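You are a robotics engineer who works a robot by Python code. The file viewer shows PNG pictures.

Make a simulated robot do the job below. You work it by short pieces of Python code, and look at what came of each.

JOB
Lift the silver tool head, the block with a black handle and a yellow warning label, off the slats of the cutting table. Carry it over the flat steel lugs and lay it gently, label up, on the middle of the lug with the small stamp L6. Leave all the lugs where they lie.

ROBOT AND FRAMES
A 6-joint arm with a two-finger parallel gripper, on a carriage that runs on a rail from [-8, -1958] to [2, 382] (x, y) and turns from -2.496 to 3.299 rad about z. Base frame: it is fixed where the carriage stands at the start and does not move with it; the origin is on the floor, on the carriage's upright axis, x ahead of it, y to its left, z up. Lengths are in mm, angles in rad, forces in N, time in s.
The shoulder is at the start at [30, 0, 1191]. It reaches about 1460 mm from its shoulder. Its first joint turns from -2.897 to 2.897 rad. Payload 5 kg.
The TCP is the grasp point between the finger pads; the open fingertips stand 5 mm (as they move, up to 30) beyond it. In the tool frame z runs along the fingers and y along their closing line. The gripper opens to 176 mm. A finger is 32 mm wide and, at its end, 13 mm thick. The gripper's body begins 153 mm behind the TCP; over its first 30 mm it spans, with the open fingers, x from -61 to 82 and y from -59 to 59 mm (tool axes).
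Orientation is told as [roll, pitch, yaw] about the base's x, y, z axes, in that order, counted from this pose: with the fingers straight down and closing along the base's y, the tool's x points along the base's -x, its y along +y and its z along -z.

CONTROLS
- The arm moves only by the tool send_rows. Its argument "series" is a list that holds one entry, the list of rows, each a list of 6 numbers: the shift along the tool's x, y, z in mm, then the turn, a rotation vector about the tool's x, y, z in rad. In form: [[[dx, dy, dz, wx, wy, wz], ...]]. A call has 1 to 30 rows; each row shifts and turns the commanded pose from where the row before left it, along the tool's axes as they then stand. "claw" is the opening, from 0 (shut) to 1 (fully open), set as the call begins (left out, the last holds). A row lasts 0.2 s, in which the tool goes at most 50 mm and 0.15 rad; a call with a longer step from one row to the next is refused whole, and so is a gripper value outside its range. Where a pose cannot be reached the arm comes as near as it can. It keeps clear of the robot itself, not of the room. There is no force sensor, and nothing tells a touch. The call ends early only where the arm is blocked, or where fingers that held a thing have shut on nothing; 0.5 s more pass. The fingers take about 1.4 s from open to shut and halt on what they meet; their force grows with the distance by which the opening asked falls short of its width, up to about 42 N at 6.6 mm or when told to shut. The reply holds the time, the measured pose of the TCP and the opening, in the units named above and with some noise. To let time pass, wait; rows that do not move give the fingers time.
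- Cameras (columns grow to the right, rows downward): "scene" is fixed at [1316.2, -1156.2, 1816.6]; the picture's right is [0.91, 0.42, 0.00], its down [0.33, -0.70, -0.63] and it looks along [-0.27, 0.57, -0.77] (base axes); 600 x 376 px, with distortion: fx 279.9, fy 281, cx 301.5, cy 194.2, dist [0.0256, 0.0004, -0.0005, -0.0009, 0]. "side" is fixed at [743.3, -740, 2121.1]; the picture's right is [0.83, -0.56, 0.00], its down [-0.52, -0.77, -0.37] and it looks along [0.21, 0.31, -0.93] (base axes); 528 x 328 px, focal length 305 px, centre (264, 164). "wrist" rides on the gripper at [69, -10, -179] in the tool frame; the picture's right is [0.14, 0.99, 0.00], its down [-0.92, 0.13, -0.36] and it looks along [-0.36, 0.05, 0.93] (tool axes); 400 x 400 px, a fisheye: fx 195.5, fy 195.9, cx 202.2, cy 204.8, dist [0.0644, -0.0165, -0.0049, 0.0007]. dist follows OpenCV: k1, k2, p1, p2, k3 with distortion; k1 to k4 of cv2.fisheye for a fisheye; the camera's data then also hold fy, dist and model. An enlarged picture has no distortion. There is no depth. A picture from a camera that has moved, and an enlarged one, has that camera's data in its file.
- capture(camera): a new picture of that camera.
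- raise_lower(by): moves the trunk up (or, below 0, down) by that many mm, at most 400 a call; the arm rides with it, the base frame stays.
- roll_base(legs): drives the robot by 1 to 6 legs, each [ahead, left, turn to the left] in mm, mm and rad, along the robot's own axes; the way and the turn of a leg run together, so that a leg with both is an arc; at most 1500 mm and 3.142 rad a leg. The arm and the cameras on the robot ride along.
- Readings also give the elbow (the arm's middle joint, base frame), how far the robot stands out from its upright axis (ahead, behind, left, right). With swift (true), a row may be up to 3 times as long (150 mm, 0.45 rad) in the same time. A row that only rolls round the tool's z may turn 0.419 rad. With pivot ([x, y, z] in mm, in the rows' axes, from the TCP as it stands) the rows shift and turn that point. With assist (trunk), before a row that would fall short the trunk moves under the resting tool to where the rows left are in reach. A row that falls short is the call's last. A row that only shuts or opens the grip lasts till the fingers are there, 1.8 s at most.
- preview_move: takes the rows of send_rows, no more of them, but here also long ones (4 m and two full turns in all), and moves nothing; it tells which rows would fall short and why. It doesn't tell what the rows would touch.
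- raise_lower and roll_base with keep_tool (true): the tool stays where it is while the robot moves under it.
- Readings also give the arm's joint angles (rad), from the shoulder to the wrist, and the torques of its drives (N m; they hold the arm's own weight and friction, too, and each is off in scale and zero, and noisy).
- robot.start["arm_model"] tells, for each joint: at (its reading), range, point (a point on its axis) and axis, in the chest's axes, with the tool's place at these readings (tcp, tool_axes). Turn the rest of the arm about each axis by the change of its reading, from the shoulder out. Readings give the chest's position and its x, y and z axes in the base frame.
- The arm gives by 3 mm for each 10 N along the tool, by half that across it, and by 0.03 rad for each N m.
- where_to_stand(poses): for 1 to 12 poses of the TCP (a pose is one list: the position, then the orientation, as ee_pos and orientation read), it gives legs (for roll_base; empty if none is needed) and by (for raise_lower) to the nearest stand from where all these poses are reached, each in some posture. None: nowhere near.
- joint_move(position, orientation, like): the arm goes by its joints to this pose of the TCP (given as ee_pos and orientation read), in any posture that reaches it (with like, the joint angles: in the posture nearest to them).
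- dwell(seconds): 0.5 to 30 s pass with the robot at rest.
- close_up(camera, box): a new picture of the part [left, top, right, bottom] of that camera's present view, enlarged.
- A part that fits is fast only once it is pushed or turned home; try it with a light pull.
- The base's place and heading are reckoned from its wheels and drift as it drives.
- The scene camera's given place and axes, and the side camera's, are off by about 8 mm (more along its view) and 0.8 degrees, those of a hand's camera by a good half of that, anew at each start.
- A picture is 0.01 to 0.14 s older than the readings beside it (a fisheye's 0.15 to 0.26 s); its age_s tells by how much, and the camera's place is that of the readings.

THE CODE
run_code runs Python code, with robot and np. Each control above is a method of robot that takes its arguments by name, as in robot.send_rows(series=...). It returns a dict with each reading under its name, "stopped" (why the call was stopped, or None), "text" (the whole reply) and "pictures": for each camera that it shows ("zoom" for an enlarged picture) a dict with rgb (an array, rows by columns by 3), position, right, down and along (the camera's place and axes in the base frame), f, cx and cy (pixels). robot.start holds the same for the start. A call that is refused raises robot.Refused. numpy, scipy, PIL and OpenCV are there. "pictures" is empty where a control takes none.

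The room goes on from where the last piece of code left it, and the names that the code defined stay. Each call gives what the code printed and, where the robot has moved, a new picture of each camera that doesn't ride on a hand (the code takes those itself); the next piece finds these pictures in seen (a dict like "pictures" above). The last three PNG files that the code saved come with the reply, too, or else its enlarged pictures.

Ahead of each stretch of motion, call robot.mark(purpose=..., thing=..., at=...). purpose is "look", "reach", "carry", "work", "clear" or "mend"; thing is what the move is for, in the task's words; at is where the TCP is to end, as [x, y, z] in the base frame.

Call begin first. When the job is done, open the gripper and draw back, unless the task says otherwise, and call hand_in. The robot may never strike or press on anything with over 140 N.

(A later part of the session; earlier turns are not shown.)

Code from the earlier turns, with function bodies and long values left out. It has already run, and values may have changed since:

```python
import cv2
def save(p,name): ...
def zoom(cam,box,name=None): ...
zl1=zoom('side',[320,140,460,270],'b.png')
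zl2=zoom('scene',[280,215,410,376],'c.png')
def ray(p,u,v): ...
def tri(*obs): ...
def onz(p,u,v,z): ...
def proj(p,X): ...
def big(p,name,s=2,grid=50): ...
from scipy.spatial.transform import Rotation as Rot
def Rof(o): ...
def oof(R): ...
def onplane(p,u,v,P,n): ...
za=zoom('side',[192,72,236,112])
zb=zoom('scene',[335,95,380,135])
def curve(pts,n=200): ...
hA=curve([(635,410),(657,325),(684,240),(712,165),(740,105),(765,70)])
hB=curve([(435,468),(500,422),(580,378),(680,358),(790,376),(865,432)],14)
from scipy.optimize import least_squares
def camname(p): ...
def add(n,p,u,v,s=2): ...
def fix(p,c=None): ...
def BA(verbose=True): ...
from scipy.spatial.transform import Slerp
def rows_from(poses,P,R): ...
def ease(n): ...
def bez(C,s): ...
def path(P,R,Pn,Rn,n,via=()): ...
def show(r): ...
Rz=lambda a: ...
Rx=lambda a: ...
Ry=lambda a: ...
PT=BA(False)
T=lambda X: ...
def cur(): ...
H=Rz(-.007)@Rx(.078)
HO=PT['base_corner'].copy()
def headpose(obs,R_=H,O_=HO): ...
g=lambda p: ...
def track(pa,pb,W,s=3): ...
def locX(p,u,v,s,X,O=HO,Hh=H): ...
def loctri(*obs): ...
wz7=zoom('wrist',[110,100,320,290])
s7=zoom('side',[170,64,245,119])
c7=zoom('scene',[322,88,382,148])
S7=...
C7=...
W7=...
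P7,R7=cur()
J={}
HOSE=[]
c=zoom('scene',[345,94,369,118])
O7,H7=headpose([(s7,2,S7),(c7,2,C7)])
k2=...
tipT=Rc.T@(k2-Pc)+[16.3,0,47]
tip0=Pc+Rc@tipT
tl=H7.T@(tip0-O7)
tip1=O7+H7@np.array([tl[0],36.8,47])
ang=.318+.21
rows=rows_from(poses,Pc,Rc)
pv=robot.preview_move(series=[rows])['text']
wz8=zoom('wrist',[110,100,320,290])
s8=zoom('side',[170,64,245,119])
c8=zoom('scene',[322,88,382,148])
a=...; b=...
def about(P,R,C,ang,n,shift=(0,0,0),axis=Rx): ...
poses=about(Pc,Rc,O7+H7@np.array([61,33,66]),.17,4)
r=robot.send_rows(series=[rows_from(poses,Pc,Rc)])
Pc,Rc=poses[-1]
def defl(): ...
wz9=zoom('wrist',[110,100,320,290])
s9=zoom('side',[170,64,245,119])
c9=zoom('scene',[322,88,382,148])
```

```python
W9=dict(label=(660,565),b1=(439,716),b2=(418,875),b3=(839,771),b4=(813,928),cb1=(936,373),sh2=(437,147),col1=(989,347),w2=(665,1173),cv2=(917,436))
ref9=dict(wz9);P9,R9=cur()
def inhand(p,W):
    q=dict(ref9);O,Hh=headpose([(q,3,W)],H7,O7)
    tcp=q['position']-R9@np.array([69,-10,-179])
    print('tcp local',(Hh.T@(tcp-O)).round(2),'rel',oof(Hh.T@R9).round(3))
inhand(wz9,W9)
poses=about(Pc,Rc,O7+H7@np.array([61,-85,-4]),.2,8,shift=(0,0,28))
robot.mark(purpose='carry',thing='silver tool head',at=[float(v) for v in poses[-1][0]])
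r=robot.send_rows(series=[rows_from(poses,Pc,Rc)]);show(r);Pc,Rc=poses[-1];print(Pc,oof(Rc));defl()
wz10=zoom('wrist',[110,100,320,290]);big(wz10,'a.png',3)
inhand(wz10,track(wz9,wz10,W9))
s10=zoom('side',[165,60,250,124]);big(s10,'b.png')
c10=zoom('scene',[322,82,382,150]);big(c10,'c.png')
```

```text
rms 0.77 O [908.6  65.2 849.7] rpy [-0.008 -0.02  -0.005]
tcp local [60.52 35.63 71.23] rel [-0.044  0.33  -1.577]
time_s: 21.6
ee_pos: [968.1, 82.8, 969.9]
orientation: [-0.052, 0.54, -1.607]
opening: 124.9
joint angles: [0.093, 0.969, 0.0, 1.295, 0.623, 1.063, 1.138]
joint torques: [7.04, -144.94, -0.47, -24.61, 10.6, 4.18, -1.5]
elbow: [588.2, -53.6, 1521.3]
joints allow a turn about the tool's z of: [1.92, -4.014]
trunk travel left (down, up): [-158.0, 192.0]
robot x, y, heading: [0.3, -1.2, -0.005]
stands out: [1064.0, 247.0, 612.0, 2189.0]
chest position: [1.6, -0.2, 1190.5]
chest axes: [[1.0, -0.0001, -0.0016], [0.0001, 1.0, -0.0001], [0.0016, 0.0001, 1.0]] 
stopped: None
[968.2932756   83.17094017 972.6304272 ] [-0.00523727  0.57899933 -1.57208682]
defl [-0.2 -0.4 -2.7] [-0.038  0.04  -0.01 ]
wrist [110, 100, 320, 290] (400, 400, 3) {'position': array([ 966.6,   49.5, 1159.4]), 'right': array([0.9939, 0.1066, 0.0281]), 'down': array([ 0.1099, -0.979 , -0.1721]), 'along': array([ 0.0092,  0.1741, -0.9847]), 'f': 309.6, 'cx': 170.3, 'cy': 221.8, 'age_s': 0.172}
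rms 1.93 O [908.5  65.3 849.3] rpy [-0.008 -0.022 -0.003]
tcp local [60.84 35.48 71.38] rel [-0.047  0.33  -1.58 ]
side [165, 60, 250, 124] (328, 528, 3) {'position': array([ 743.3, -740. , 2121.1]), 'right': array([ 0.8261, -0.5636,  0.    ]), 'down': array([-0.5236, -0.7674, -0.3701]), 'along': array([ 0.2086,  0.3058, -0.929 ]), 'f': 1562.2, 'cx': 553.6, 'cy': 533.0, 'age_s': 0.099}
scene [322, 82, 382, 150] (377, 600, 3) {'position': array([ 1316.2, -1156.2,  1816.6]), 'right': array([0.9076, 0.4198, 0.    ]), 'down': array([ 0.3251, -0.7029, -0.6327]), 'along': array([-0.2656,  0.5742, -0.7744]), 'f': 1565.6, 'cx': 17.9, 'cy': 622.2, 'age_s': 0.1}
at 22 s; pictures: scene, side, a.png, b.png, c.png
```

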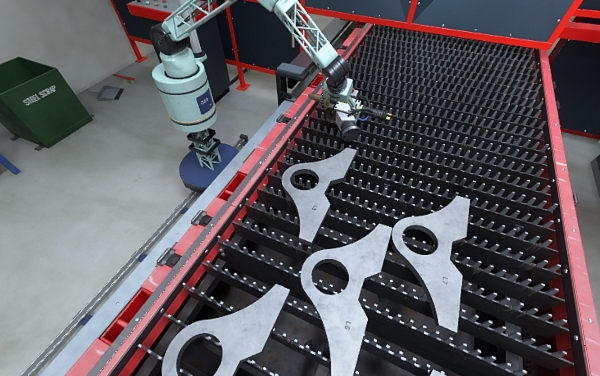

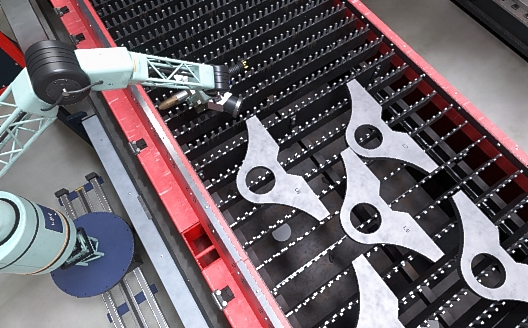

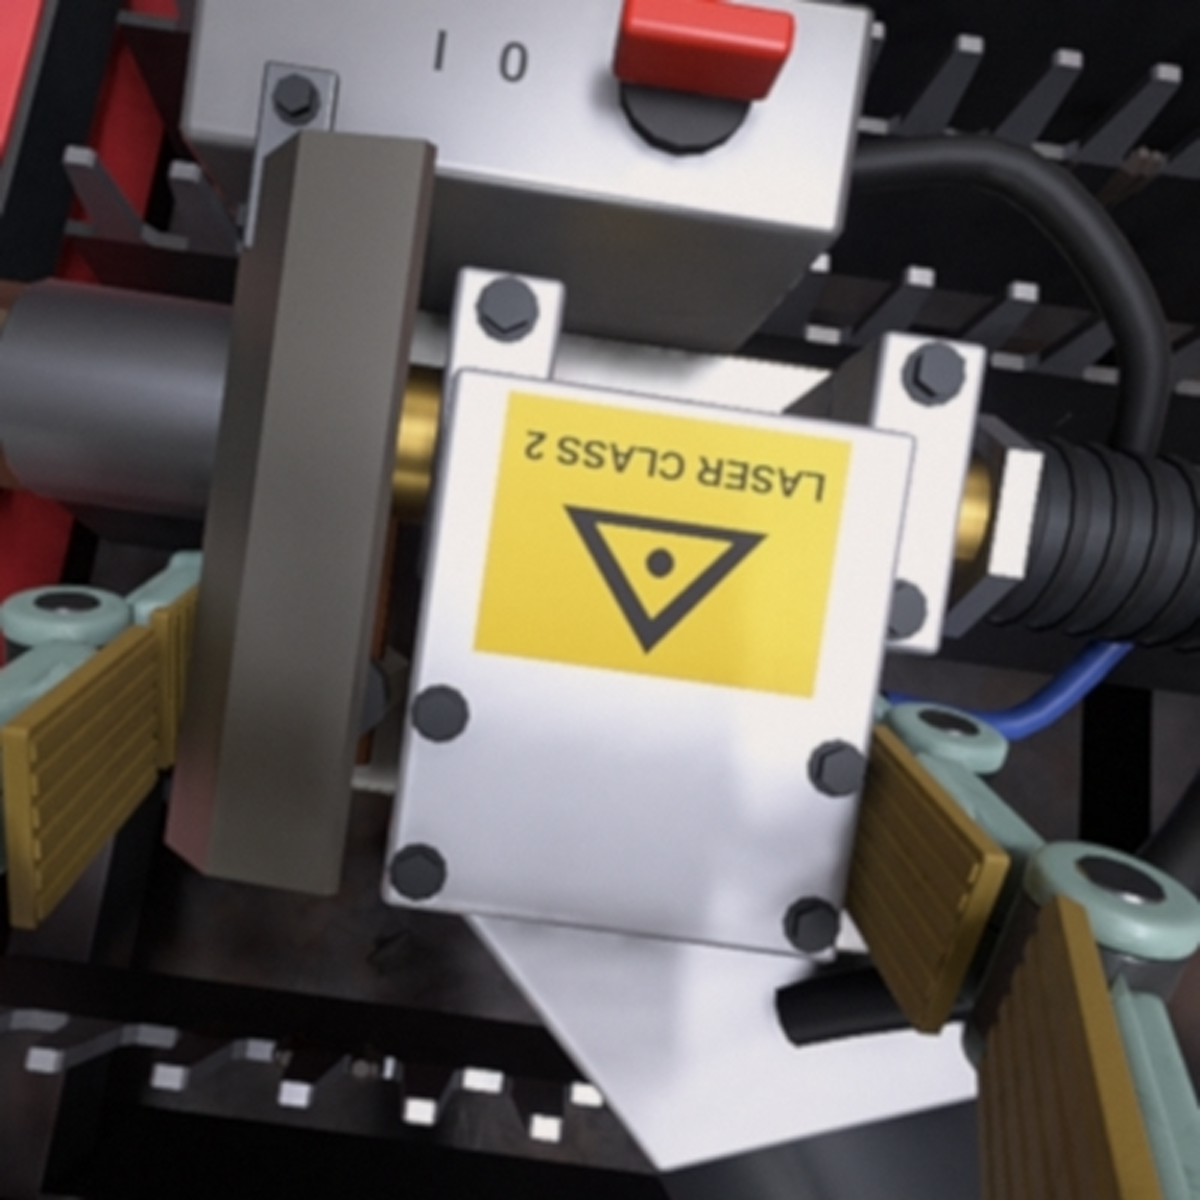

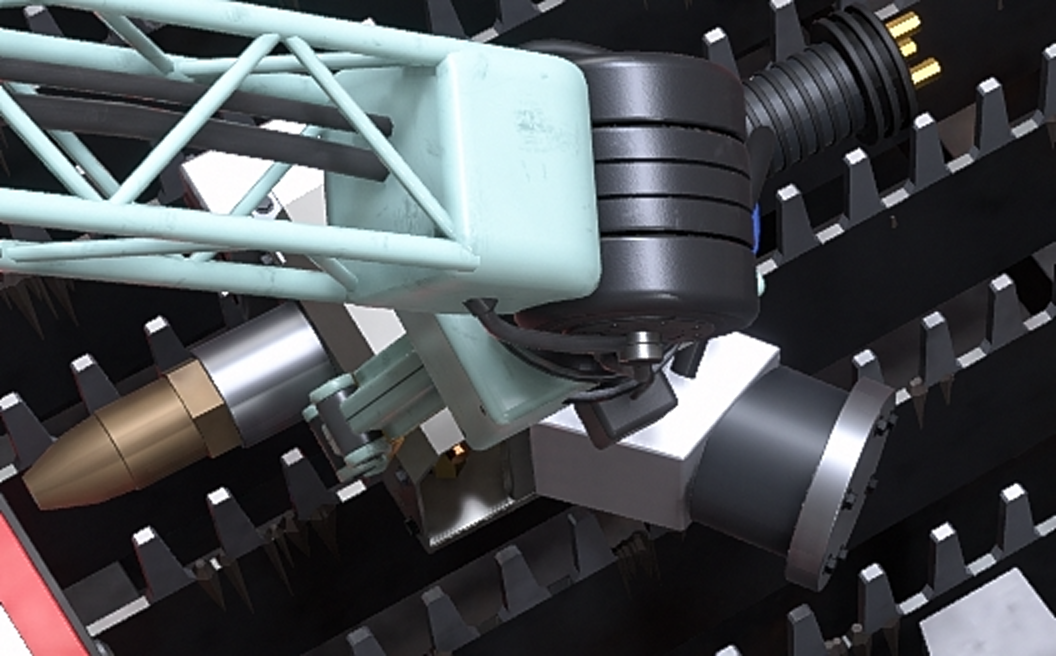

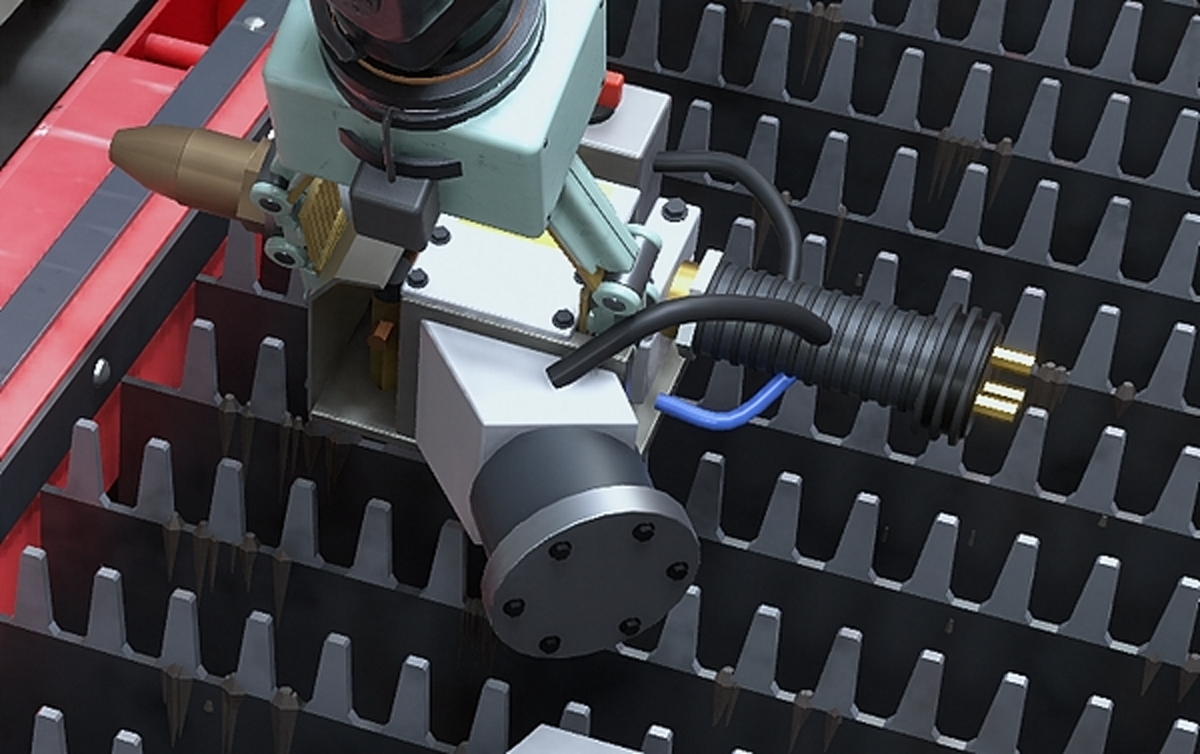

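```python
O10,H10=headpose([(s10,2,dict(w1=(532,422),w2=(684,459),w3=(779,350),base_corner=(430,549))),(c10,2,dict(b1=(440,234),b2=(417,277),b4=(563,317),cb1=(675,207),w1=(422,319),w2=(484,425),w3=(637,424),base_corner=(310,414),d0=(560,550),d1=(644,532),d2=(678,570),d3=(630,626),d4=(549,644),d5=(514,607)))],H7,O7)
P10,R10=cur()
TL=H10.T@(P10-O10);RL=H10.T@R10;print(TL,oof(RL))
psi=-(np.pi/2-.33);Hf=Rz(psi)
LZ=PT['6d'][2];LY=(PT['6d'][1]+PT['6e'][1])/2;print(LZ,LY)
Of=np.array([1264,LY,LZ])-Hf@np.array([90,55,-4])
Pf=Of+Hf@TL;Rf=Hf@RL;wr=Pf-333*Rf[:,2];print('final',Pf,oof(Rf),'wrist',wr)
BY=wr[1];B=np.array([BY*.0043,BY,0])
E=Of+Hf@np.array([60,0,-4]);Tt=Rot.from_rotvec(Hf[:,0]*.23).as_matrix()
Ph=E+Tt@(Pf-E)+[0,0,70];Rh=Tt@Rf;print('hover',Ph,oof(Rh))
D=R10.T@Rc   # wrist give under the load
rows=path(Pc,Rc,Ph-B+[0,0,3],Rh@D,20,via=[Pc+[0,0,70]])
sl=Slerp([0,1],Rot.from_matrix([Rc,Rh@D]))
poses=[(bez([Pc,Pc+[0,10,70],Pc+[120,10,65],Ph-B+[0,0,3]],s),sl(min(1,s**1.3)).as_matrix()) for s in ease(20)]
rows=rows_from(poses,Pc,Rc)
for P,R in poses[::2]:
    Hh=R@D.T@RL.T;O=P-Hh@TL;print((O+Hh@[172,-88,-2]).round(),(O+Hh@[300,86,15]).round(),(O+Hh@[-140,86,40]).round())
print(np.linalg.norm(np.array(rows)[:,:3],axis=1).max(),np.linalg.norm(np.array(rows)[:,3:],axis=1).max())
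print(robot.preview_move(series=[rows_from(poses+[(Pf-B,Rf@D),(Pf-B,Rf),(Pf-B-100*Rf[:,2],Rf)],Pc,Rc)])['text'])
for dx in(3,6,9): print(dx,robot.preview_move(series=[rows_from(poses+[(Pf-B+[dx,0,0],Rf)],Pc,Rc)])['text'])
```

```text
rms 0.57 O [905.1  61.9 899.3] rpy [ 0.218  0.026 -0.011]
[60.90517818 36.73015932 65.78398865] [-0.0193712   0.3219815  -1.57956549]
880.9625869172694 -746.9768253391596
final [1237.28798293 -725.37210642  950.74657557] [-0.0193712   0.3219815  -2.82036181] wrist [1139.35677874 -764.75723801 1266.57452027]
hover [1221.3221765  -730.84079216 1027.28256234] [-0.02171902  0.55197174 -2.82136202]
[1076.  -25.  878.] [1207.  139.  929.] [768. 140. 965.]
[1074.  -27.  889.] [1210.  134.  940.] [771. 147. 975.]
[1072.  -33.  904.] [1220.  117.  956.] [783. 165. 990.]
[1074.  -42.  920.] [1240.   87.  972.] [ 813.  190. 1005.]
[1082.  -55.  932.] [1267.   45.  984.] [ 863.  217. 1016.]
[1097.  -70.  938.] [1297.   -7.  991.] [ 933.  240. 1021.]
[1114.  -83.  940.] [1323.  -61.  994.] [1016.  254. 1021.]
[1133.  -93.  939.] [1342. -111.  994.] [1098.  256. 1020.]
[1149. -101.  937.] [1353. -149.  993.] [1166.  249. 1018.]
[1159. -105.  936.] [1358. -170.  992.] [1205.  243. 1017.]
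24.988629549970334 0.10107087713586133
every row is in reach
3 every row is in reach
6 every row is in reach
9 every row is in reach
at 22 s; pictures: scene, side
```

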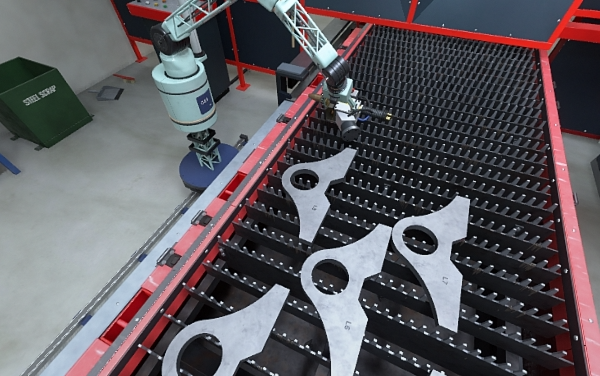

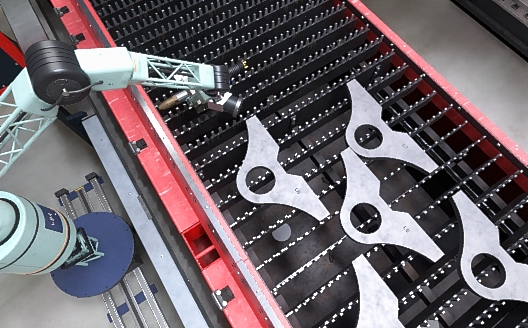

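```python
robot.mark(purpose='carry',thing='silver tool head',at=[float(v) for v in poses[-1][0]])
r=robot.send_rows(series=[rows]);show(r);Pc,Rc=poses[-1];print(Pc,oof(Rc));defl()
wz11=zoom('wrist',[110,100,320,290]);big(wz11,'a.png',2)
Wk={k:W9[k] for k in ['label','b1','b2','b3','b4','cb1','col1','sh2']}
inhand(wz9,Wk);inhand(wz11,track(wz9,wz11,Wk))
```

```text
time_s: 26.1
ee_pos: [1224.2, 40.1, 1027.5]
orientation: [-0.043, 0.612, -2.791]
opening: 124.9
joint angles: [0.038, 1.037, 0.0, 1.025, 0.494, 0.572, 2.391]
joint torques: [9.56, -164.02, -1.25, -32.92, -3.8, -7.33, 2.44]
elbow: [610.4, -22.3, 1485.4]
joints allow a turn about the tool's z of: [0.524, -5.411]
trunk travel left (down, up): [-158.0, 192.0]
robot x, y, heading: [0.3, -1.1, -0.005]
stands out: [1274.0, 247.0, 612.0, 2189.0]
chest position: [1.6, -0.1, 1190.6]
chest axes: [[1.0, 0.0006, -0.0016], [-0.0006, 1.0, -0.0002], [0.0016, 0.0002, 1.0]] 
stopped: None
[1224.61063262   33.91644586 1030.28256234] [ 0.02628636  0.59003851 -2.78477777]
defl [-0.4  6.2 -2.8] [ 0.061 -0.001  0.033]
wrist [110, 100, 320, 290] (400, 400, 3) {'position': array([1179.5,   27.2, 1213.3]), 'right': array([ 0.4705, -0.8812,  0.0439]), 'down': array([-0.8515, -0.4666, -0.2394]), 'along': array([ 0.2315,  0.0753, -0.9699]), 'f': 309.6, 'cx': 170.3, 'cy': 221.8, 'age_s': 0.167}
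rms 0.54 O [908.2  66.9 848. ] rpy [ 0.011 -0.013 -0.004]
tcp local [60.5  35.34 72.59] rel [-0.037  0.311 -1.575]
rms 20.77 O [944.7  40.7 832.2] rpy [-0.212 -0.336  0.101]
tcp local [57.03 40.74 85.46] rel [-0.419  0.476 -1.796]
at 26 s; pictures: scene, side, a.png
```

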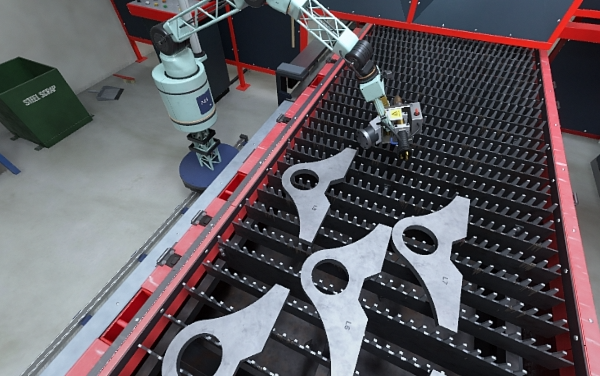

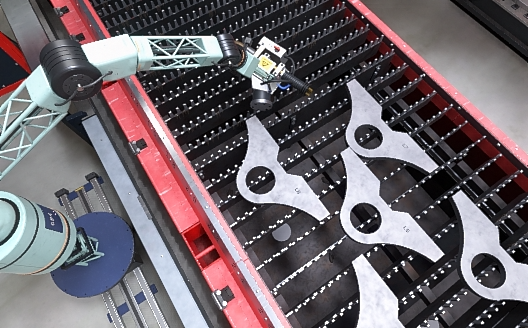

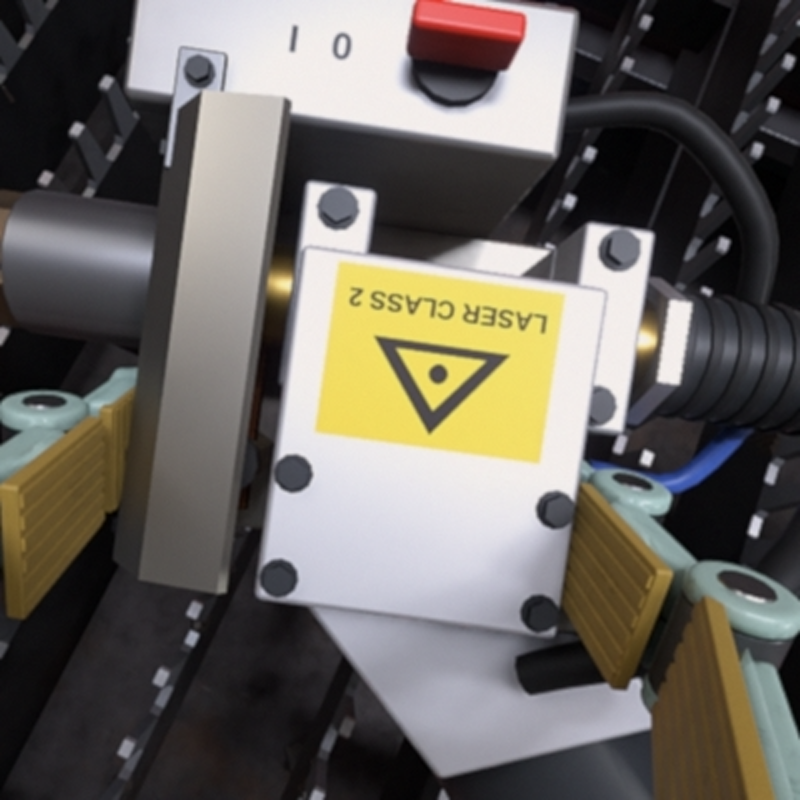

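```python
def tm(pa,pb,W,s=3,h=11,m=8):
    A,Bm=g(pa).astype(np.float32),g(pb).astype(np.float32);out={}
    for n,uv in W.items():
        u,v=np.round(np.array(uv)/s).astype(int)
        a=cv2.resize(A[v-h:v+h+1,u-h:u+h+1],None,fx=6,fy=6,interpolation=cv2.INTER_CUBIC);b=cv2.resize(Bm[v-h-m:v+h+m+1,u-h-m:u+h+m+1],None,fx=6,fy=6,interpolation=cv2.INTER_CUBIC)
        _,_,_,l=cv2.minMaxLoc(cv2.matchTemplate(b,a,cv2.TM_CCOEFF_NORMED));out[n]=np.array(uv)+(np.array(l)/6-m)*s
    return out
Wk={k:W9[k] for k in ['label','b1','b2','b3','b4','cb1']}
inhand(wz9,Wk)
for p in (wz10,wz11):
    t=tm(wz9,p,Wk);print({k:(t[k]-Wk[k]).round(1) for k in t});inhand(p,t)
r=robot.dwell(seconds=.5);show(r);defl()
wz12=zoom('wrist',[110,100,320,290]);t=tm(wz9,wz12,Wk);print({k:(t[k]-Wk[k]).round(1) for k in t});inhand(wz12,t)
```

```text
rms 0.51 O [906.4  67.1 850. ] rpy [ 0.012  0.003 -0.005]
tcp local [61.07 35.2  71.58] rel [-0.02   0.31  -1.569]
{'label': array([-0.5, -1.5]), 'b1': array([ 0. , -2.5]), 'b2': array([ 0.5, -2.5]), 'b3': array([-1., -2.]), 'b4': array([-1.5, -2.5]), 'cb1': array([-1. ,  0.5])}
rms 0.52 O [906.4  67.3 849.3] rpy [ 0.01   0.002 -0.006]
tcp local [61.05 34.97 72.27] rel [-0.021  0.312 -1.568]
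{'label': array([-3., -3.]), 'b1': array([ 0. , -6.5]), 'b2': array([ 0.5, -7.5]), 'b3': array([-4.5, -5.5]), 'b4': array([-4., -6.]), 'cb1': array([-5.5,  2. ])}
rms 0.5 O [907.   66.6 847.6] rpy [-0.001 -0.006 -0.006]
tcp local [61.02 34.86 73.92] rel [-0.029  0.323 -1.57 ]
time_s: 26.6
ee_pos: [1222.6, 32.5, 1025.1]
orientation: [-0.04, 0.567, -2.822]
opening: 124.3
joint angles: [0.035, 1.042, 0.0, 0.997, 0.4, 0.611, 2.505]
joint torques: [6.73, -171.12, -1.33, -34.84, 11.85, -6.64, -4.19]
elbow: [615.2, -20.5, 1476.0]
trunk travel left (down, up): [-158.0, 192.0]
robot x, y, heading: [0.3, -1.2, -0.005]
stands out: [1269.0, 247.0, 612.0, 2189.0]
chest position: [2.3, -0.8, 1190.9]
chest axes: [[1.0, 0.0003, -0.0023], [-0.0003, 1.0, 0.0002], [0.0023, -0.0002, 1.0]] 
stopped: None
defl [-2.  -1.4 -5.2] [ 0.045  0.04  -0.001]
wrist [110, 100, 320, 290] (400, 400, 3) {'position': array([1184.3,   23. , 1211.8]), 'right': array([ 0.4374, -0.8982,  0.0429]), 'down': array([-0.8784, -0.437 , -0.1931]), 'along': array([ 0.1923,  0.0468, -0.9802]), 'f': 309.6, 'cx': 170.3, 'cy': 221.8, 'age_s': 0.177}
{'label': array([-5.5, -4.5]), 'b1': array([ 0. , -9.5]), 'b2': array([  0. , -12.5]), 'b3': array([-7.5, -8. ]), 'b4': array([-7. , -9.5]), 'cb1': array([-8. ,  3.5])}
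rms 0.47 O [908.   66.3 845.3] rpy [-0.007 -0.017 -0.007]
tcp local [60.9  34.7  75.71] rel [-0.041  0.329 -1.573]
at 27 s; pictures: scene, side, 123_zoom.png
```

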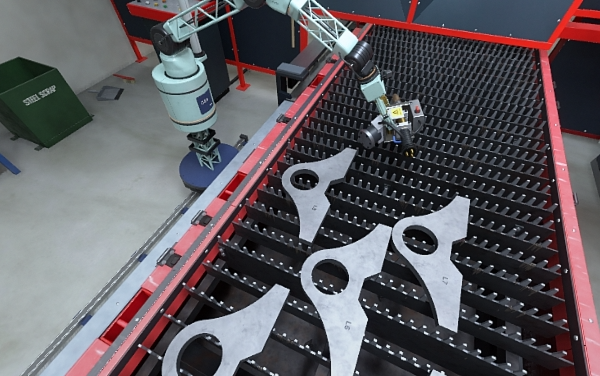

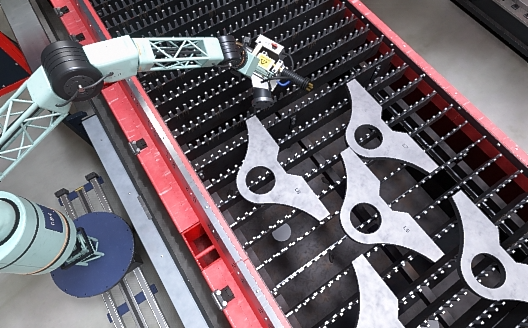

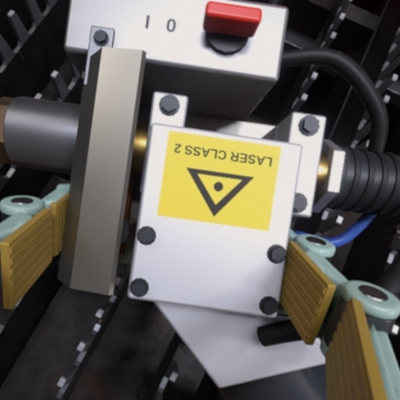

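```python
AM=robot.start['arm_model'];IDX=[0,1,3,4,5,6]
def fk(q):
    P=np.array(AM['tcp'],float);R=np.array(AM['tool_axes']).T
    for i,qi in list(zip(IDX,q))[::-1]:
        a=np.array(AM['axis'][i]);M=Rot.from_rotvec(a/np.linalg.norm(a)*(qi-AM['at'][i])).as_matrix();c=np.array(AM['point'][i]);P=c+M@(P-c);R=M@R
    return P+[0,0,1191],R
def ik(P,R,q0=(.04,1.04,1.0,.45,.8,2.)):
    def f(q):
        p,m=fk(q);return np.r_[p-P,300*Rot.from_matrix(m@R.T).as_rotvec()]
    return least_squares(f,q0).x.round(2)
for P,R in poses[1::2]: print(P.round(),oof(R).round(2),ik(P,R@D.T))
print('final',ik(Pf-B,Rf))
for x,yaw,lean in [(1090,-2.0,.49),(1130,-2.2,.46),(1170,-2.3,.45),(1200,-2.7,.42),(1225,-2.8,.40)]:
    print(x,yaw,lean,ik(np.array([x,45,1028.]),Rof([-.02,lean,yaw])))
for q in [(0.038,1.037,1.025,0.494,0.572,2.391),(0.035,1.042,0.997,0.4,0.611,2.505),(0.093,0.969,1.295,0.623,1.063,1.138),(-0.035,0.962,1.337,0.276,0.859,1.421)]:
    p,m=fk(q);print(p.round(1),oof(m).round(3))
```

```text
[969.  84. 978.] [-0.    0.58 -1.58] [0.09 0.96 1.29 0.62 1.07 1.15]
[972.  86. 992.] [-0.    0.58 -1.64] [0.09 0.94 1.31 0.64 1.04 1.2 ]
[ 984.   88. 1008.] [-0.    0.58 -1.74] [0.09 0.92 1.33 0.66 1.   1.28]
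[1008.   88. 1022.] [ 0.    0.58 -1.88] [0.08 0.9  1.33 0.68 0.93 1.4 ]
[1045.   85. 1030.] [ 0.01  0.58 -2.06] [0.07 0.9  1.31 0.69 0.85 1.57]
[1091.   77. 1034.] [ 0.01  0.58 -2.26] [0.06 0.92 1.25 0.67 0.76 1.78]
[1140.   65. 1034.] [ 0.02  0.58 -2.45] [0.05 0.95 1.17 0.6  0.68 2.03]
[1183.   51. 1032.] [ 0.02  0.59 -2.62] [0.04 1.   1.08 0.48 0.65 2.29]
[1213.   39. 1031.] [ 0.03  0.59 -2.74] [0.03 1.04 0.99 0.38 0.64 2.49]
[1225.   34. 1030.] [ 0.03  0.59 -2.78] [0.03 1.05 0.96 0.34 0.64 2.57]
final [0.   1.33 0.41 0.13 1.1  2.77]
1090 -2.0 0.49 [0.1  1.   1.07 0.56 1.01 1.6 ]
1130 -2.2 0.46 [0.08 1.02 1.   0.5  0.95 1.86]
1170 -2.3 0.45 [0.06 1.08 0.85 0.44 0.98 2.02]
1200 -2.7 0.42 [0.02 1.08 0.85 0.27 0.85 2.54]
1225 -2.8 0.4 [0.   1.14 0.7  0.19 0.93 2.71]
[1222.5   40.2 1028.6] [-0.043  0.614 -2.792]
[1219.5   32.8 1027.6] [-0.04   0.57  -2.824]
[966.9  83.1 970.5] [-0.05   0.54  -1.606]
[967.6 101.6 920.3] [-0.004  0.208 -1.569]
at 27 s; pictures: none, as the robot has not moved
```

```python
Pn=np.array([1050,60,1032.]);Rn=Rof([-.02,.52,-1.93])@D
print(ik(Pn,Rn@D.T))
sl=Slerp([0,1],Rot.from_matrix([Rc,Rn]))
ss=np.cumsum([.08,.15,.165,.165,.165,.14,.095,.04]);ss/=ss[-1]
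poses=[(Pc+(Pn-Pc)*s,sl(min(s,1)).as_matrix()) for s in ss]
rows=rows_from(poses,Pc,Rc);print(np.linalg.norm(np.array(rows)[:,3:],axis=1).max())
def slip():
    p=robot.close_up(camera='wrist',box=[110,100,320,290])['pictures']['zoom'];t=tm(wz9,p,Wk,m=20);print({k:(t[k]-Wk[k]).round(1) for k in t});inhand(p,t);return p
robot.mark(purpose='mend',thing='silver tool head',at=[float(v) for v in Pn])
r=robot.send_rows(series=[rows]);show(r);Pc,Rc=poses[-1];defl();p=slip()
r=robot.dwell(seconds=.5);show(r);defl();p=slip();big(p,'a.png')
```

```text
[0.1  0.94 1.2  0.62 0.98 1.47]
0.14701838591684896
time_s: 28.7
ee_pos: [1049.8, 56.8, 1028.1]
orientation: [-0.012, 0.531, -1.935]
opening: 124.7
joint angles: [0.106, 0.935, 0.0, 1.223, 0.651, 0.956, 1.447]
joint torques: [4.81, -155.24, -0.19, -29.29, 15.88, 1.96, -3.02]
elbow: [575.2, -58.1, 1541.2]
joints allow a turn about the tool's z of: [1.571, -4.363]
trunk travel left (down, up): [-158.0, 192.0]
robot x, y, heading: [0.3, -1.3, -0.005]
stands out: [1133.0, 247.0, 612.0, 2189.0]
chest position: [2.2, -0.6, 1190.9]
chest axes: [[1.0, -0.0004, -0.0022], [0.0004, 1.0, 0.0], [0.0022, 0.0, 1.0]] 
stopped: None
defl [-0.2 -3.2 -3.9] [-0.014  0.04  -0.021]
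{'label': array([-7.5, -7.5]), 'b1': array([  1.5, -14.5]), 'b2': array([  2. , -18.5]), 'b3': array([-11.5, -14. ]), 'b4': array([ -9.5, -17.5]), 'cb1': array([-16.5,   7. ])}
rms 0.44 O [907.9  65.2 843.6] rpy [-0.025 -0.015 -0.006]
tcp local [60.92 34.44 78.09] rel [-0.039  0.347 -1.574]
time_s: 29.2
ee_pos: [1049.7, 61.4, 1031.1]
orientation: [0.009, 0.564, -1.897]
opening: 124.7
joint angles: [0.11, 0.935, 0.0, 1.23, 0.691, 0.956, 1.386]
joint torques: [10.28, -145.23, -2.02, -28.12, 7.94, -0.18, 0.44]
elbow: [573.9, -63.6, 1537.5]
trunk travel left (down, up): [-158.0, 192.0]
robot x, y, heading: [0.3, -1.2, -0.005]
stands out: [1134.0, 247.0, 612.0, 2189.0]
chest position: [0.8, 0.1, 1191.3]
chest axes: [[1.0, 0.0003, -0.0012], [-0.0003, 1.0, -0.0002], [0.0012, 0.0002, 1.0]] 
stopped: None
defl [-0.3  1.4 -0.9] [0.01  0.012 0.006]
{'label': array([-7.5, -7. ]), 'b1': array([  1.5, -14.5]), 'b2': array([  2., -19.]), 'b3': array([-11.5, -14. ]), 'b4': array([-10. , -17.5]), 'cb1': array([-16.5,   7. ])}
rms 0.48 O [907.9  65.3 843.4] rpy [-0.023 -0.015 -0.007]
tcp local [60.91 34.4  78.23] rel [-0.039  0.345 -1.573]
at 29 s; pictures: scene, side, a.png
```

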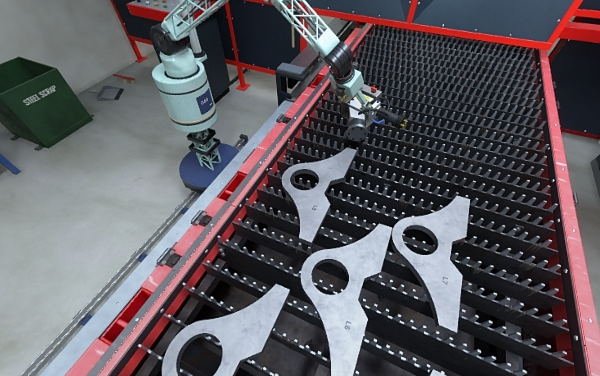

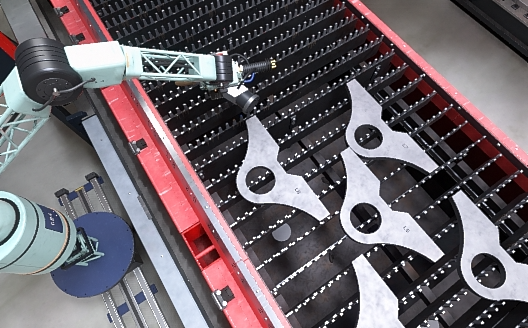

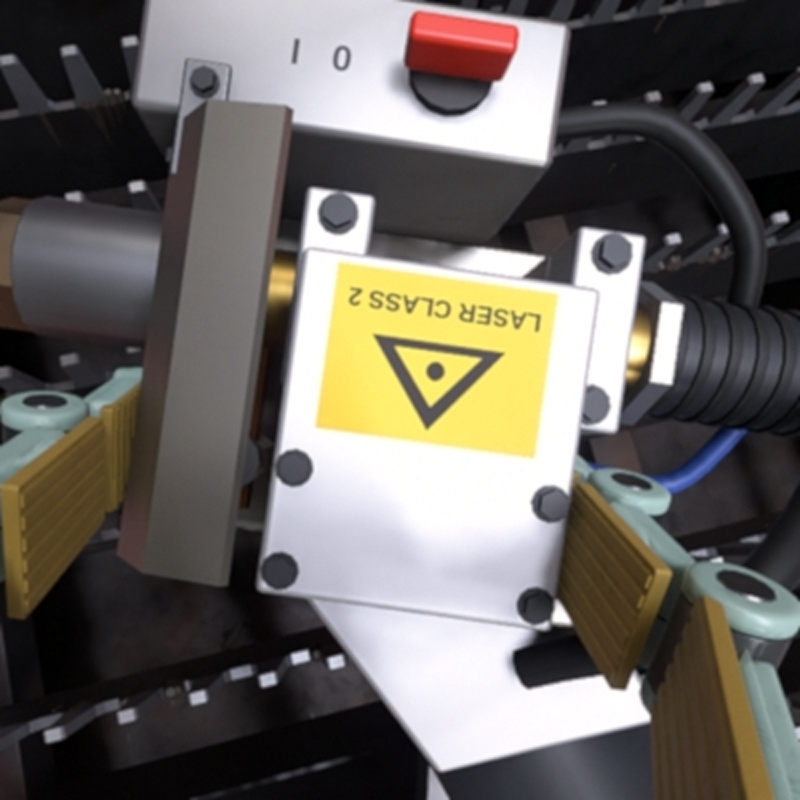

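```python
for k in range(2):
    r=robot.dwell(seconds=.5+.07*k);print(r['time_s'],r['joint angles'],r['joint torques']);defl();p=slip()
big(p,'a.png',1)
```

```text
29.7 [0.108, 0.937, 0.0, 1.225, 0.665, 0.955, 1.429] [5.01, -154.87, 0.09, -28.57, 13.14, 1.72, -2.58]
defl [-1.  -1.4 -4.3] [-0.004  0.033 -0.016]
{'label': array([-7.5, -7.5]), 'b1': array([  1.5, -14.5]), 'b2': array([  2., -19.]), 'b3': array([-12. , -14.5]), 'b4': array([-10. , -17.5]), 'cb1': array([-17.,   7.])}
rms 0.44 O [907.8  65.3 843.6] rpy [-0.024 -0.014 -0.007]
tcp local [60.96 34.4  78.22] rel [-0.038  0.346 -1.573]
30.3 [0.11, 0.937, 0.0, 1.227, 0.679, 0.96, 1.4] [6.42, -151.38, -0.46, -30.75, 12.6, 0.62, -1.67]
defl [ 0.5  0.5 -2.3] [0.005 0.023 0.004]
{'label': array([-7.5, -7.5]), 'b1': array([  1.5, -14.5]), 'b2': array([  2., -19.]), 'b3': array([-12. , -14.5]), 'b4': array([-10. , -17.5]), 'cb1': array([-17.,   7.])}
rms 0.44 O [907.8  65.3 843.6] rpy [-0.024 -0.014 -0.007]
tcp local [60.96 34.4  78.22] rel [-0.038  0.346 -1.573]
at 30 s; pictures: scene, side, a.png
```

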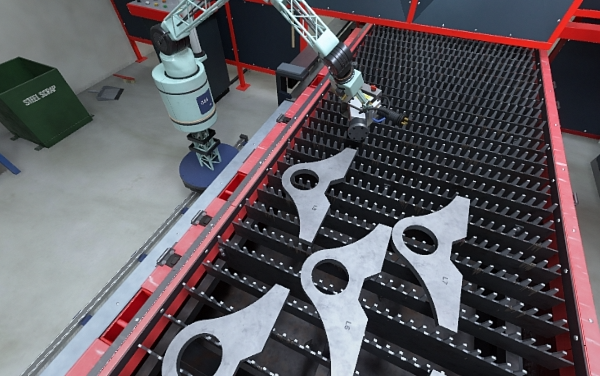

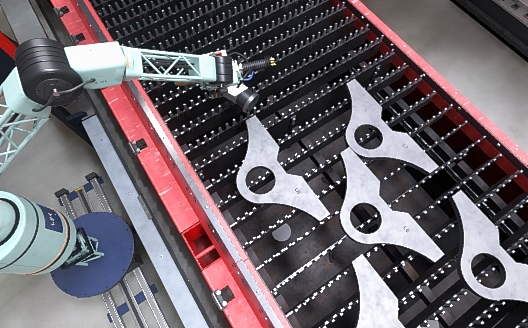

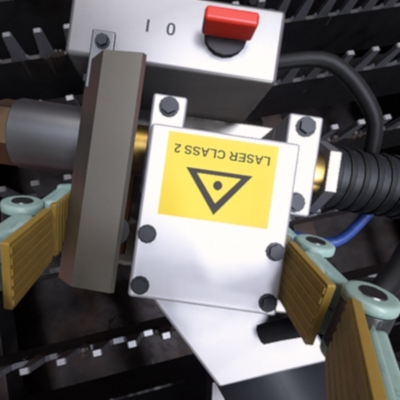

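```python
BY=-784
robot.mark(purpose='carry',thing='silver tool head',at=[float(v) for v in Pc+[BY*.0043,BY,0]])
r=robot.roll_base(legs=[[BY*.0043,BY,0]]);show(r)
p=slip();big(p,'a.png',1)
s13=zoom('side',[255,150,445,290]);big(s13,'b.png')
c13=zoom('scene',[195,170,400,345]);big(c13,'c.png')
```

```text
time_s: 35.4
ee_pos: [1046.5, -747.9, 1029.3]
orientation: [0.024, 0.561, -1.892]
opening: 124.1
joint angles: [0.11, 0.932, 0.0, 1.243, 0.695, 0.941, 1.37]
joint torques: [8.23, -149.17, -1.6, -29.4, 12.26, 0.54, -1.47]
elbow: [571.8, -864.8, 1543.3]
trunk travel left (down, up): [-158.0, 192.0]
robot x, y, heading: [-2.8, -800.6, -0.005]
stands out: [1134.0, 247.0, 1412.0, 1389.0]
chest position: [-1.5, -800.3, 1192.0]
chest axes: [[1.0, -0.0078, -0.0017], [0.0078, 1.0, 0.0], [0.0017, 0.0, 1.0]] 
stopped: None
{'label': array([-8., -8.]), 'b1': array([  1.5, -15. ]), 'b2': array([  2. , -19.5]), 'b3': array([-12., -15.]), 'b4': array([ -9.5, -17.5]), 'cb1': array([-17. ,   6.5])}
rms 0.41 O [908.3  65.  843.3] rpy [-0.027 -0.019 -0.005]
tcp local [60.89 34.41 78.32] rel [-0.043  0.349 -1.576]
side [255, 150, 445, 290] (328, 528, 3) {'position': array([ 743.3, -740. , 2121.1]), 'right': array([ 0.8261, -0.5636,  0.    ]), 'down': array([-0.5236, -0.7674, -0.3701]), 'along': array([ 0.2086,  0.3058, -0.929 ]), 'f': 714.1, 'cx': 62.5, 'cy': 32.8, 'age_s': 0.128}
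scene [195, 170, 400, 345] (377, 600, 3) {'position': array([ 1316.2, -1156.2,  1816.6]), 'right': array([0.9076, 0.4198, 0.    ]), 'down': array([ 0.3251, -0.7029, -0.6327]), 'along': array([-0.2656,  0.5742, -0.7744]), 'f': 608.0, 'cx': 308.3, 'cy': 52.3, 'age_s': 0.129}
at 35 s; pictures: scene, side, a.png, b.png, c.png
```

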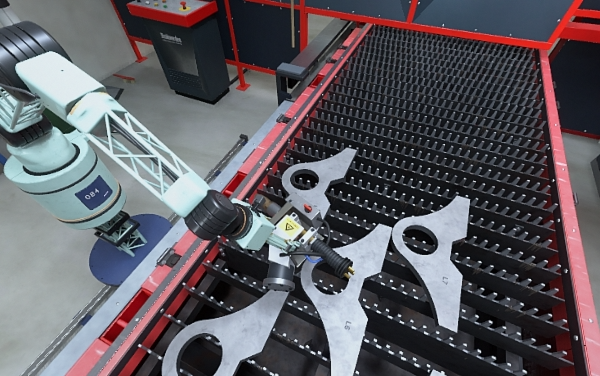

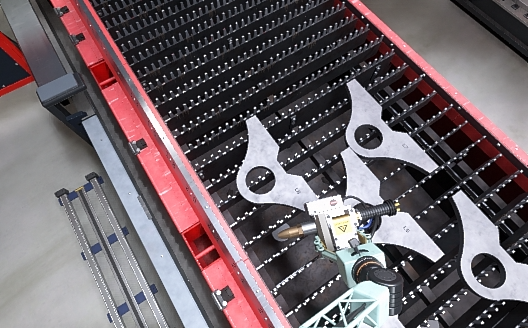

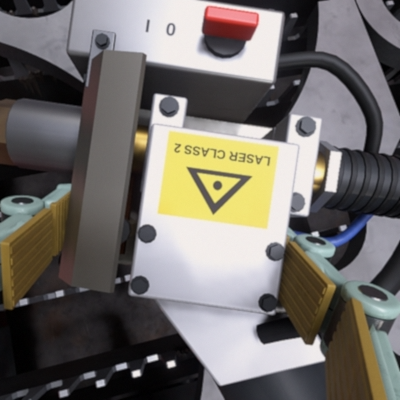

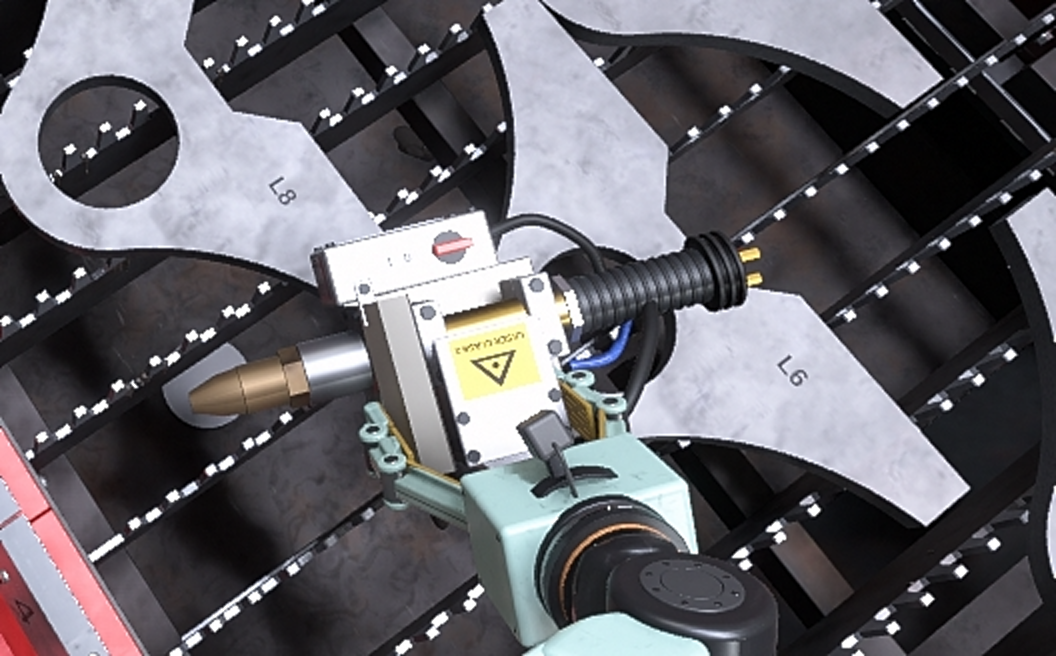

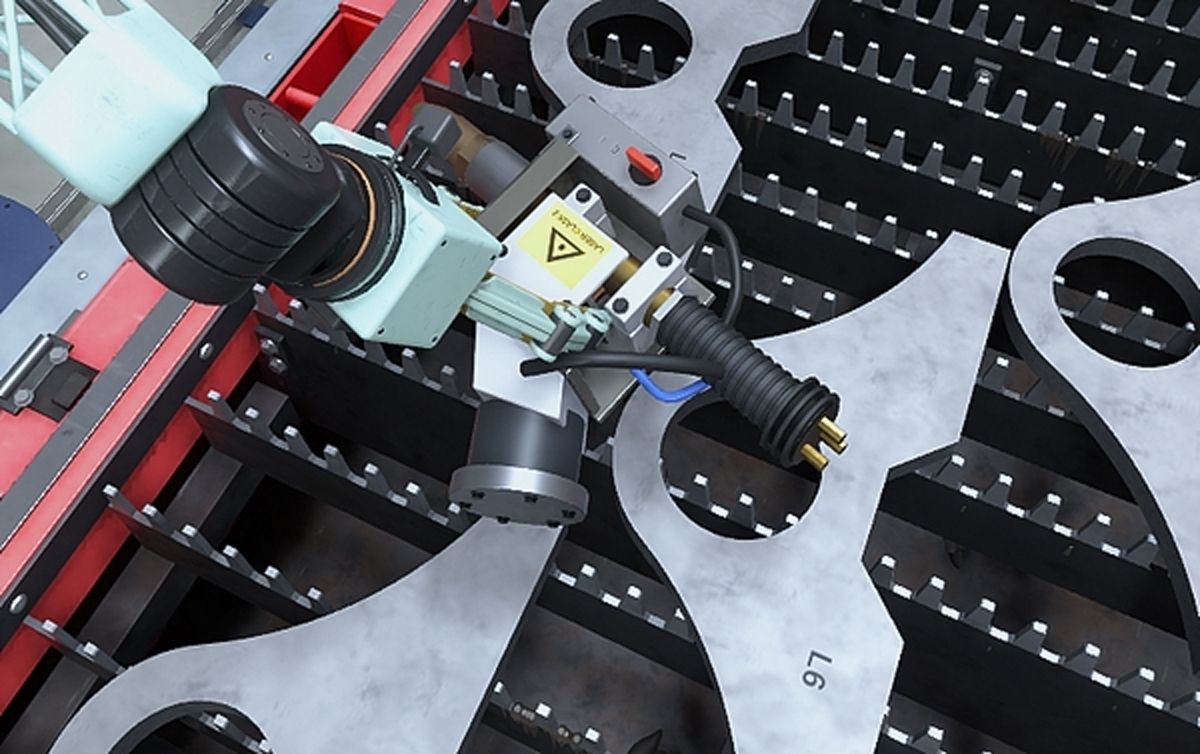

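```python
S13=dict(label=(496,365),b1=(463,418),b2=(473,456),b3=(554,396),cb1=(536,285),cb2=(555,346),sh2=(406,294),sw_far_right=(484,211))
C13=dict(label=(559,251),cb1=(665,258),cb2=(620,304),w3=(558,418),w2=(475,390),sw_far_right=(695,176),d0=(478,495),d1=(532,498),d2=(568,513),sh2=(580,153))
O13,H13=headpose([(s13,2,S13),(c13,2,C13)],Rz(-.33)@Rx(.2),np.array([980,-750,960.]))
P13,R13=cur()
print('tcp local by odometry',H13.T@(P13-O13),oof(H13.T@R13))
TL=np.array([60.8,36.1,71.9]);RL=Rof([-.028,.357,-1.58])
B=np.array([-3.1,-799.4,0]);Rb=Rz(.0078)
Pc=B+Rb@Pc;Rc=Rb@Rc;defl()
print('camera-frame TCP',O13+H13@TL,oof(H13@RL),'reading',P13,oof(R13))
# lug outline centre
hole=np.array([onz(fix(zl1),u,v,LZ) for u,v in [(163,197),(202,158),(242,197),(203,237),(174,169),(231,225),(231,170),(175,225)]]);print('hole',hole.mean(0))
print('ring edge',onz(fix(zl1),152,236,LZ),'ends',onz(fix(zl1),401,290,LZ),onz(fix(zl1),164,18,LZ))
print('other lug',tri((fix(zl1),194,288),(fix(zl2),170,178)),'L7',tri((fix(zl1),385,69),(fix(zl2),562,273)))
```

```text
rms 0.7 O [ 988.3 -738.8  948.5] rpy [ 0.22  -0.054 -0.367]
tcp local by odometry [61.89150112 28.93224363 72.96591191] [-0.04271664  0.34264339 -1.56080102]
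defl [  0.1 -16.7  -2.7] [ 0.004  0.001 -0.004]
camera-frame TCP [1048.0460593  -740.75161872 1029.76327104] [ 0.03438367  0.57649029 -1.91226235] reading [1046.5 -747.9 1029.3] [ 0.024  0.561 -1.892]
hole [1233.84392172 -748.26930193  880.96258692]
ring edge [1125.37584188 -750.91364805  880.96258692] ends [ 1392.04173772 -1030.75501862   880.96258692] [1389.79384586 -465.84018708  880.96258692]
other lug (array([1127.9, -850. ,  879.9]), [0.9, 0.9]) L7 (array([1648.3, -754.1,  876.9]), [2.3, 2.3])
at 35 s; pictures: none, as the robot has not moved
```

```python
Rb=Rz(-.0078);Pc=B+Rb@Pn;Rc=Rb@Rn;defl()
TL=np.array([60.8,36.1,72.3]);RL=Rof([-.036,.346,-1.572])
OFF=np.array([0.5,6.5,-2.6])   # camera frame minus commanded
psi=-(np.pi/2-.55);Hf=Rz(psi)
Of=np.array([1266,-748,LZ])-Hf@np.array([90,55,-4])
Pf=Of+Hf@TL-OFF;Rf=Hf@RL
E=Of+Hf@np.array([60,0,-4])-OFF;Tt=Rot.from_rotvec(Hf[:,0]*.05).as_matrix()
Ph=E+Tt@(Pf-E)+[0,0,14];Rh=Tt@Rf
o0=oof(Rc);o1=oof(Rh);print(o0,o1,Pf,Ph)
poses=[]
for s in ease(14):
    o=o0+(o1-o0)*np.array([s,1-(1-s)**1.5,s])
    poses.append((bez([Pc,Pc+[70,5,-12],Ph+[-30,0,28],Ph],s),Rof(o)))
def ikb(P,R): return ik(Rb.T@(P-B),Rb.T@R)
for P,R in poses:
    Hh=R@RL.T;O=P+OFF-Hh@TL;print(ikb(P,R),Rot.from_matrix(Hh).as_euler('xyz').round(2),(O+Hh@[172,-88,-2]).round(),(O+Hh@[0,0,-4]).round(),(O+Hh@[151,0,-4]).round())
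print(ikb(Pf,Rf))
rows=rows_from(poses,Pc,Rc)
print(np.linalg.norm(np.array(rows)[:,:3],axis=1).max(),np.linalg.norm(np.array(rows)[:,3:],axis=1).max())
print(robot.preview_move(series=[rows_from(poses+[(Pf,Rf),(Pf-[0,0,4],Rf),(Pf-100*Rf[:,2],Rf)],Pc,Rc)])['text'])
```

```text
defl [-0.8 -0.3 -2.7] [0.004 0.001 0.011]
[ 0.0266655   0.55803422 -1.90188784] [-0.0360652   0.39599996 -2.59281997] [1234.12481945 -739.48507258  959.86258692] [1230.83533123 -741.50187496  975.5714798 ]
[0.11 0.93 1.23 0.68 0.93 1.4 ] [ 0.21 -0.05 -0.37] [1121. -882.  936.] [ 991. -738.  944.] [1132. -793.  952.]
[0.1  0.94 1.22 0.67 0.92 1.44] [ 0.2  -0.05 -0.4 ] [1125. -884.  936.] [1000. -737.  942.] [1139. -796.  950.]
[0.09 0.95 1.18 0.64 0.91 1.51] [ 0.18 -0.05 -0.44] [1132. -887.  935.] [1013. -735.  941.] [1149. -799.  948.]
[0.08 0.97 1.14 0.61 0.91 1.6 ] [ 0.17 -0.04 -0.49] [1140. -890.  933.] [1029. -732.  938.] [1162. -803.  944.]
[0.07 1.   1.08 0.56 0.91 1.71] [ 0.15 -0.04 -0.55] [1150. -893.  930.] [1049. -728.  935.] [1177. -807.  940.]
[0.06 1.03 1.01 0.52 0.91 1.83] [ 0.13 -0.03 -0.62] [1160. -896.  927.] [1070. -724.  930.] [1193. -812.  936.]
[0.05 1.07 0.93 0.47 0.93 1.95] [ 0.11 -0.03 -0.69] [1169. -897.  923.] [1092. -720.  926.] [1208. -816.  930.]
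[0.04 1.11 0.84 0.42 0.95 2.07] [ 0.09 -0.02 -0.76] [1177. -898.  918.] [1112. -716.  921.] [1222. -820.  924.]
[0.03 1.15 0.75 0.37 0.97 2.18] [ 0.08 -0.02 -0.83] [1182. -898.  913.] [1131. -712.  915.] [1233. -823.  917.]
[0.02 1.19 0.68 0.34 1.   2.28] [ 0.06 -0.01 -0.89] [1186. -897.  907.] [1146. -708.  909.] [1241. -825.  911.]
[0.02 1.22 0.61 0.31 1.02 2.36] [ 0.06 -0.01 -0.94] [1187. -896.  902.] [1157. -705.  904.] [1246. -827.  905.]
[0.01 1.25 0.57 0.29 1.03 2.41] [ 0.05 -0.   -0.98] [1188. -894.  897.] [1166. -702.  899.] [1249. -828.  900.]
[0.01 1.26 0.54 0.28 1.04 2.45] [ 0.05 -0.   -1.01] [1187. -893.  894.] [1170. -701.  896.] [1251. -829.  896.]
[0.01 1.26 0.54 0.28 1.04 2.46] [ 0.05  0.   -1.02] [1187. -893.  893.] [1172. -700.  895.] [1251. -829.  895.]
[0.   1.36 0.32 0.23 1.19 2.52]
22.6101187958742 0.07336018465809725
every row is in reach
at 35 s; pictures: scene, side
```

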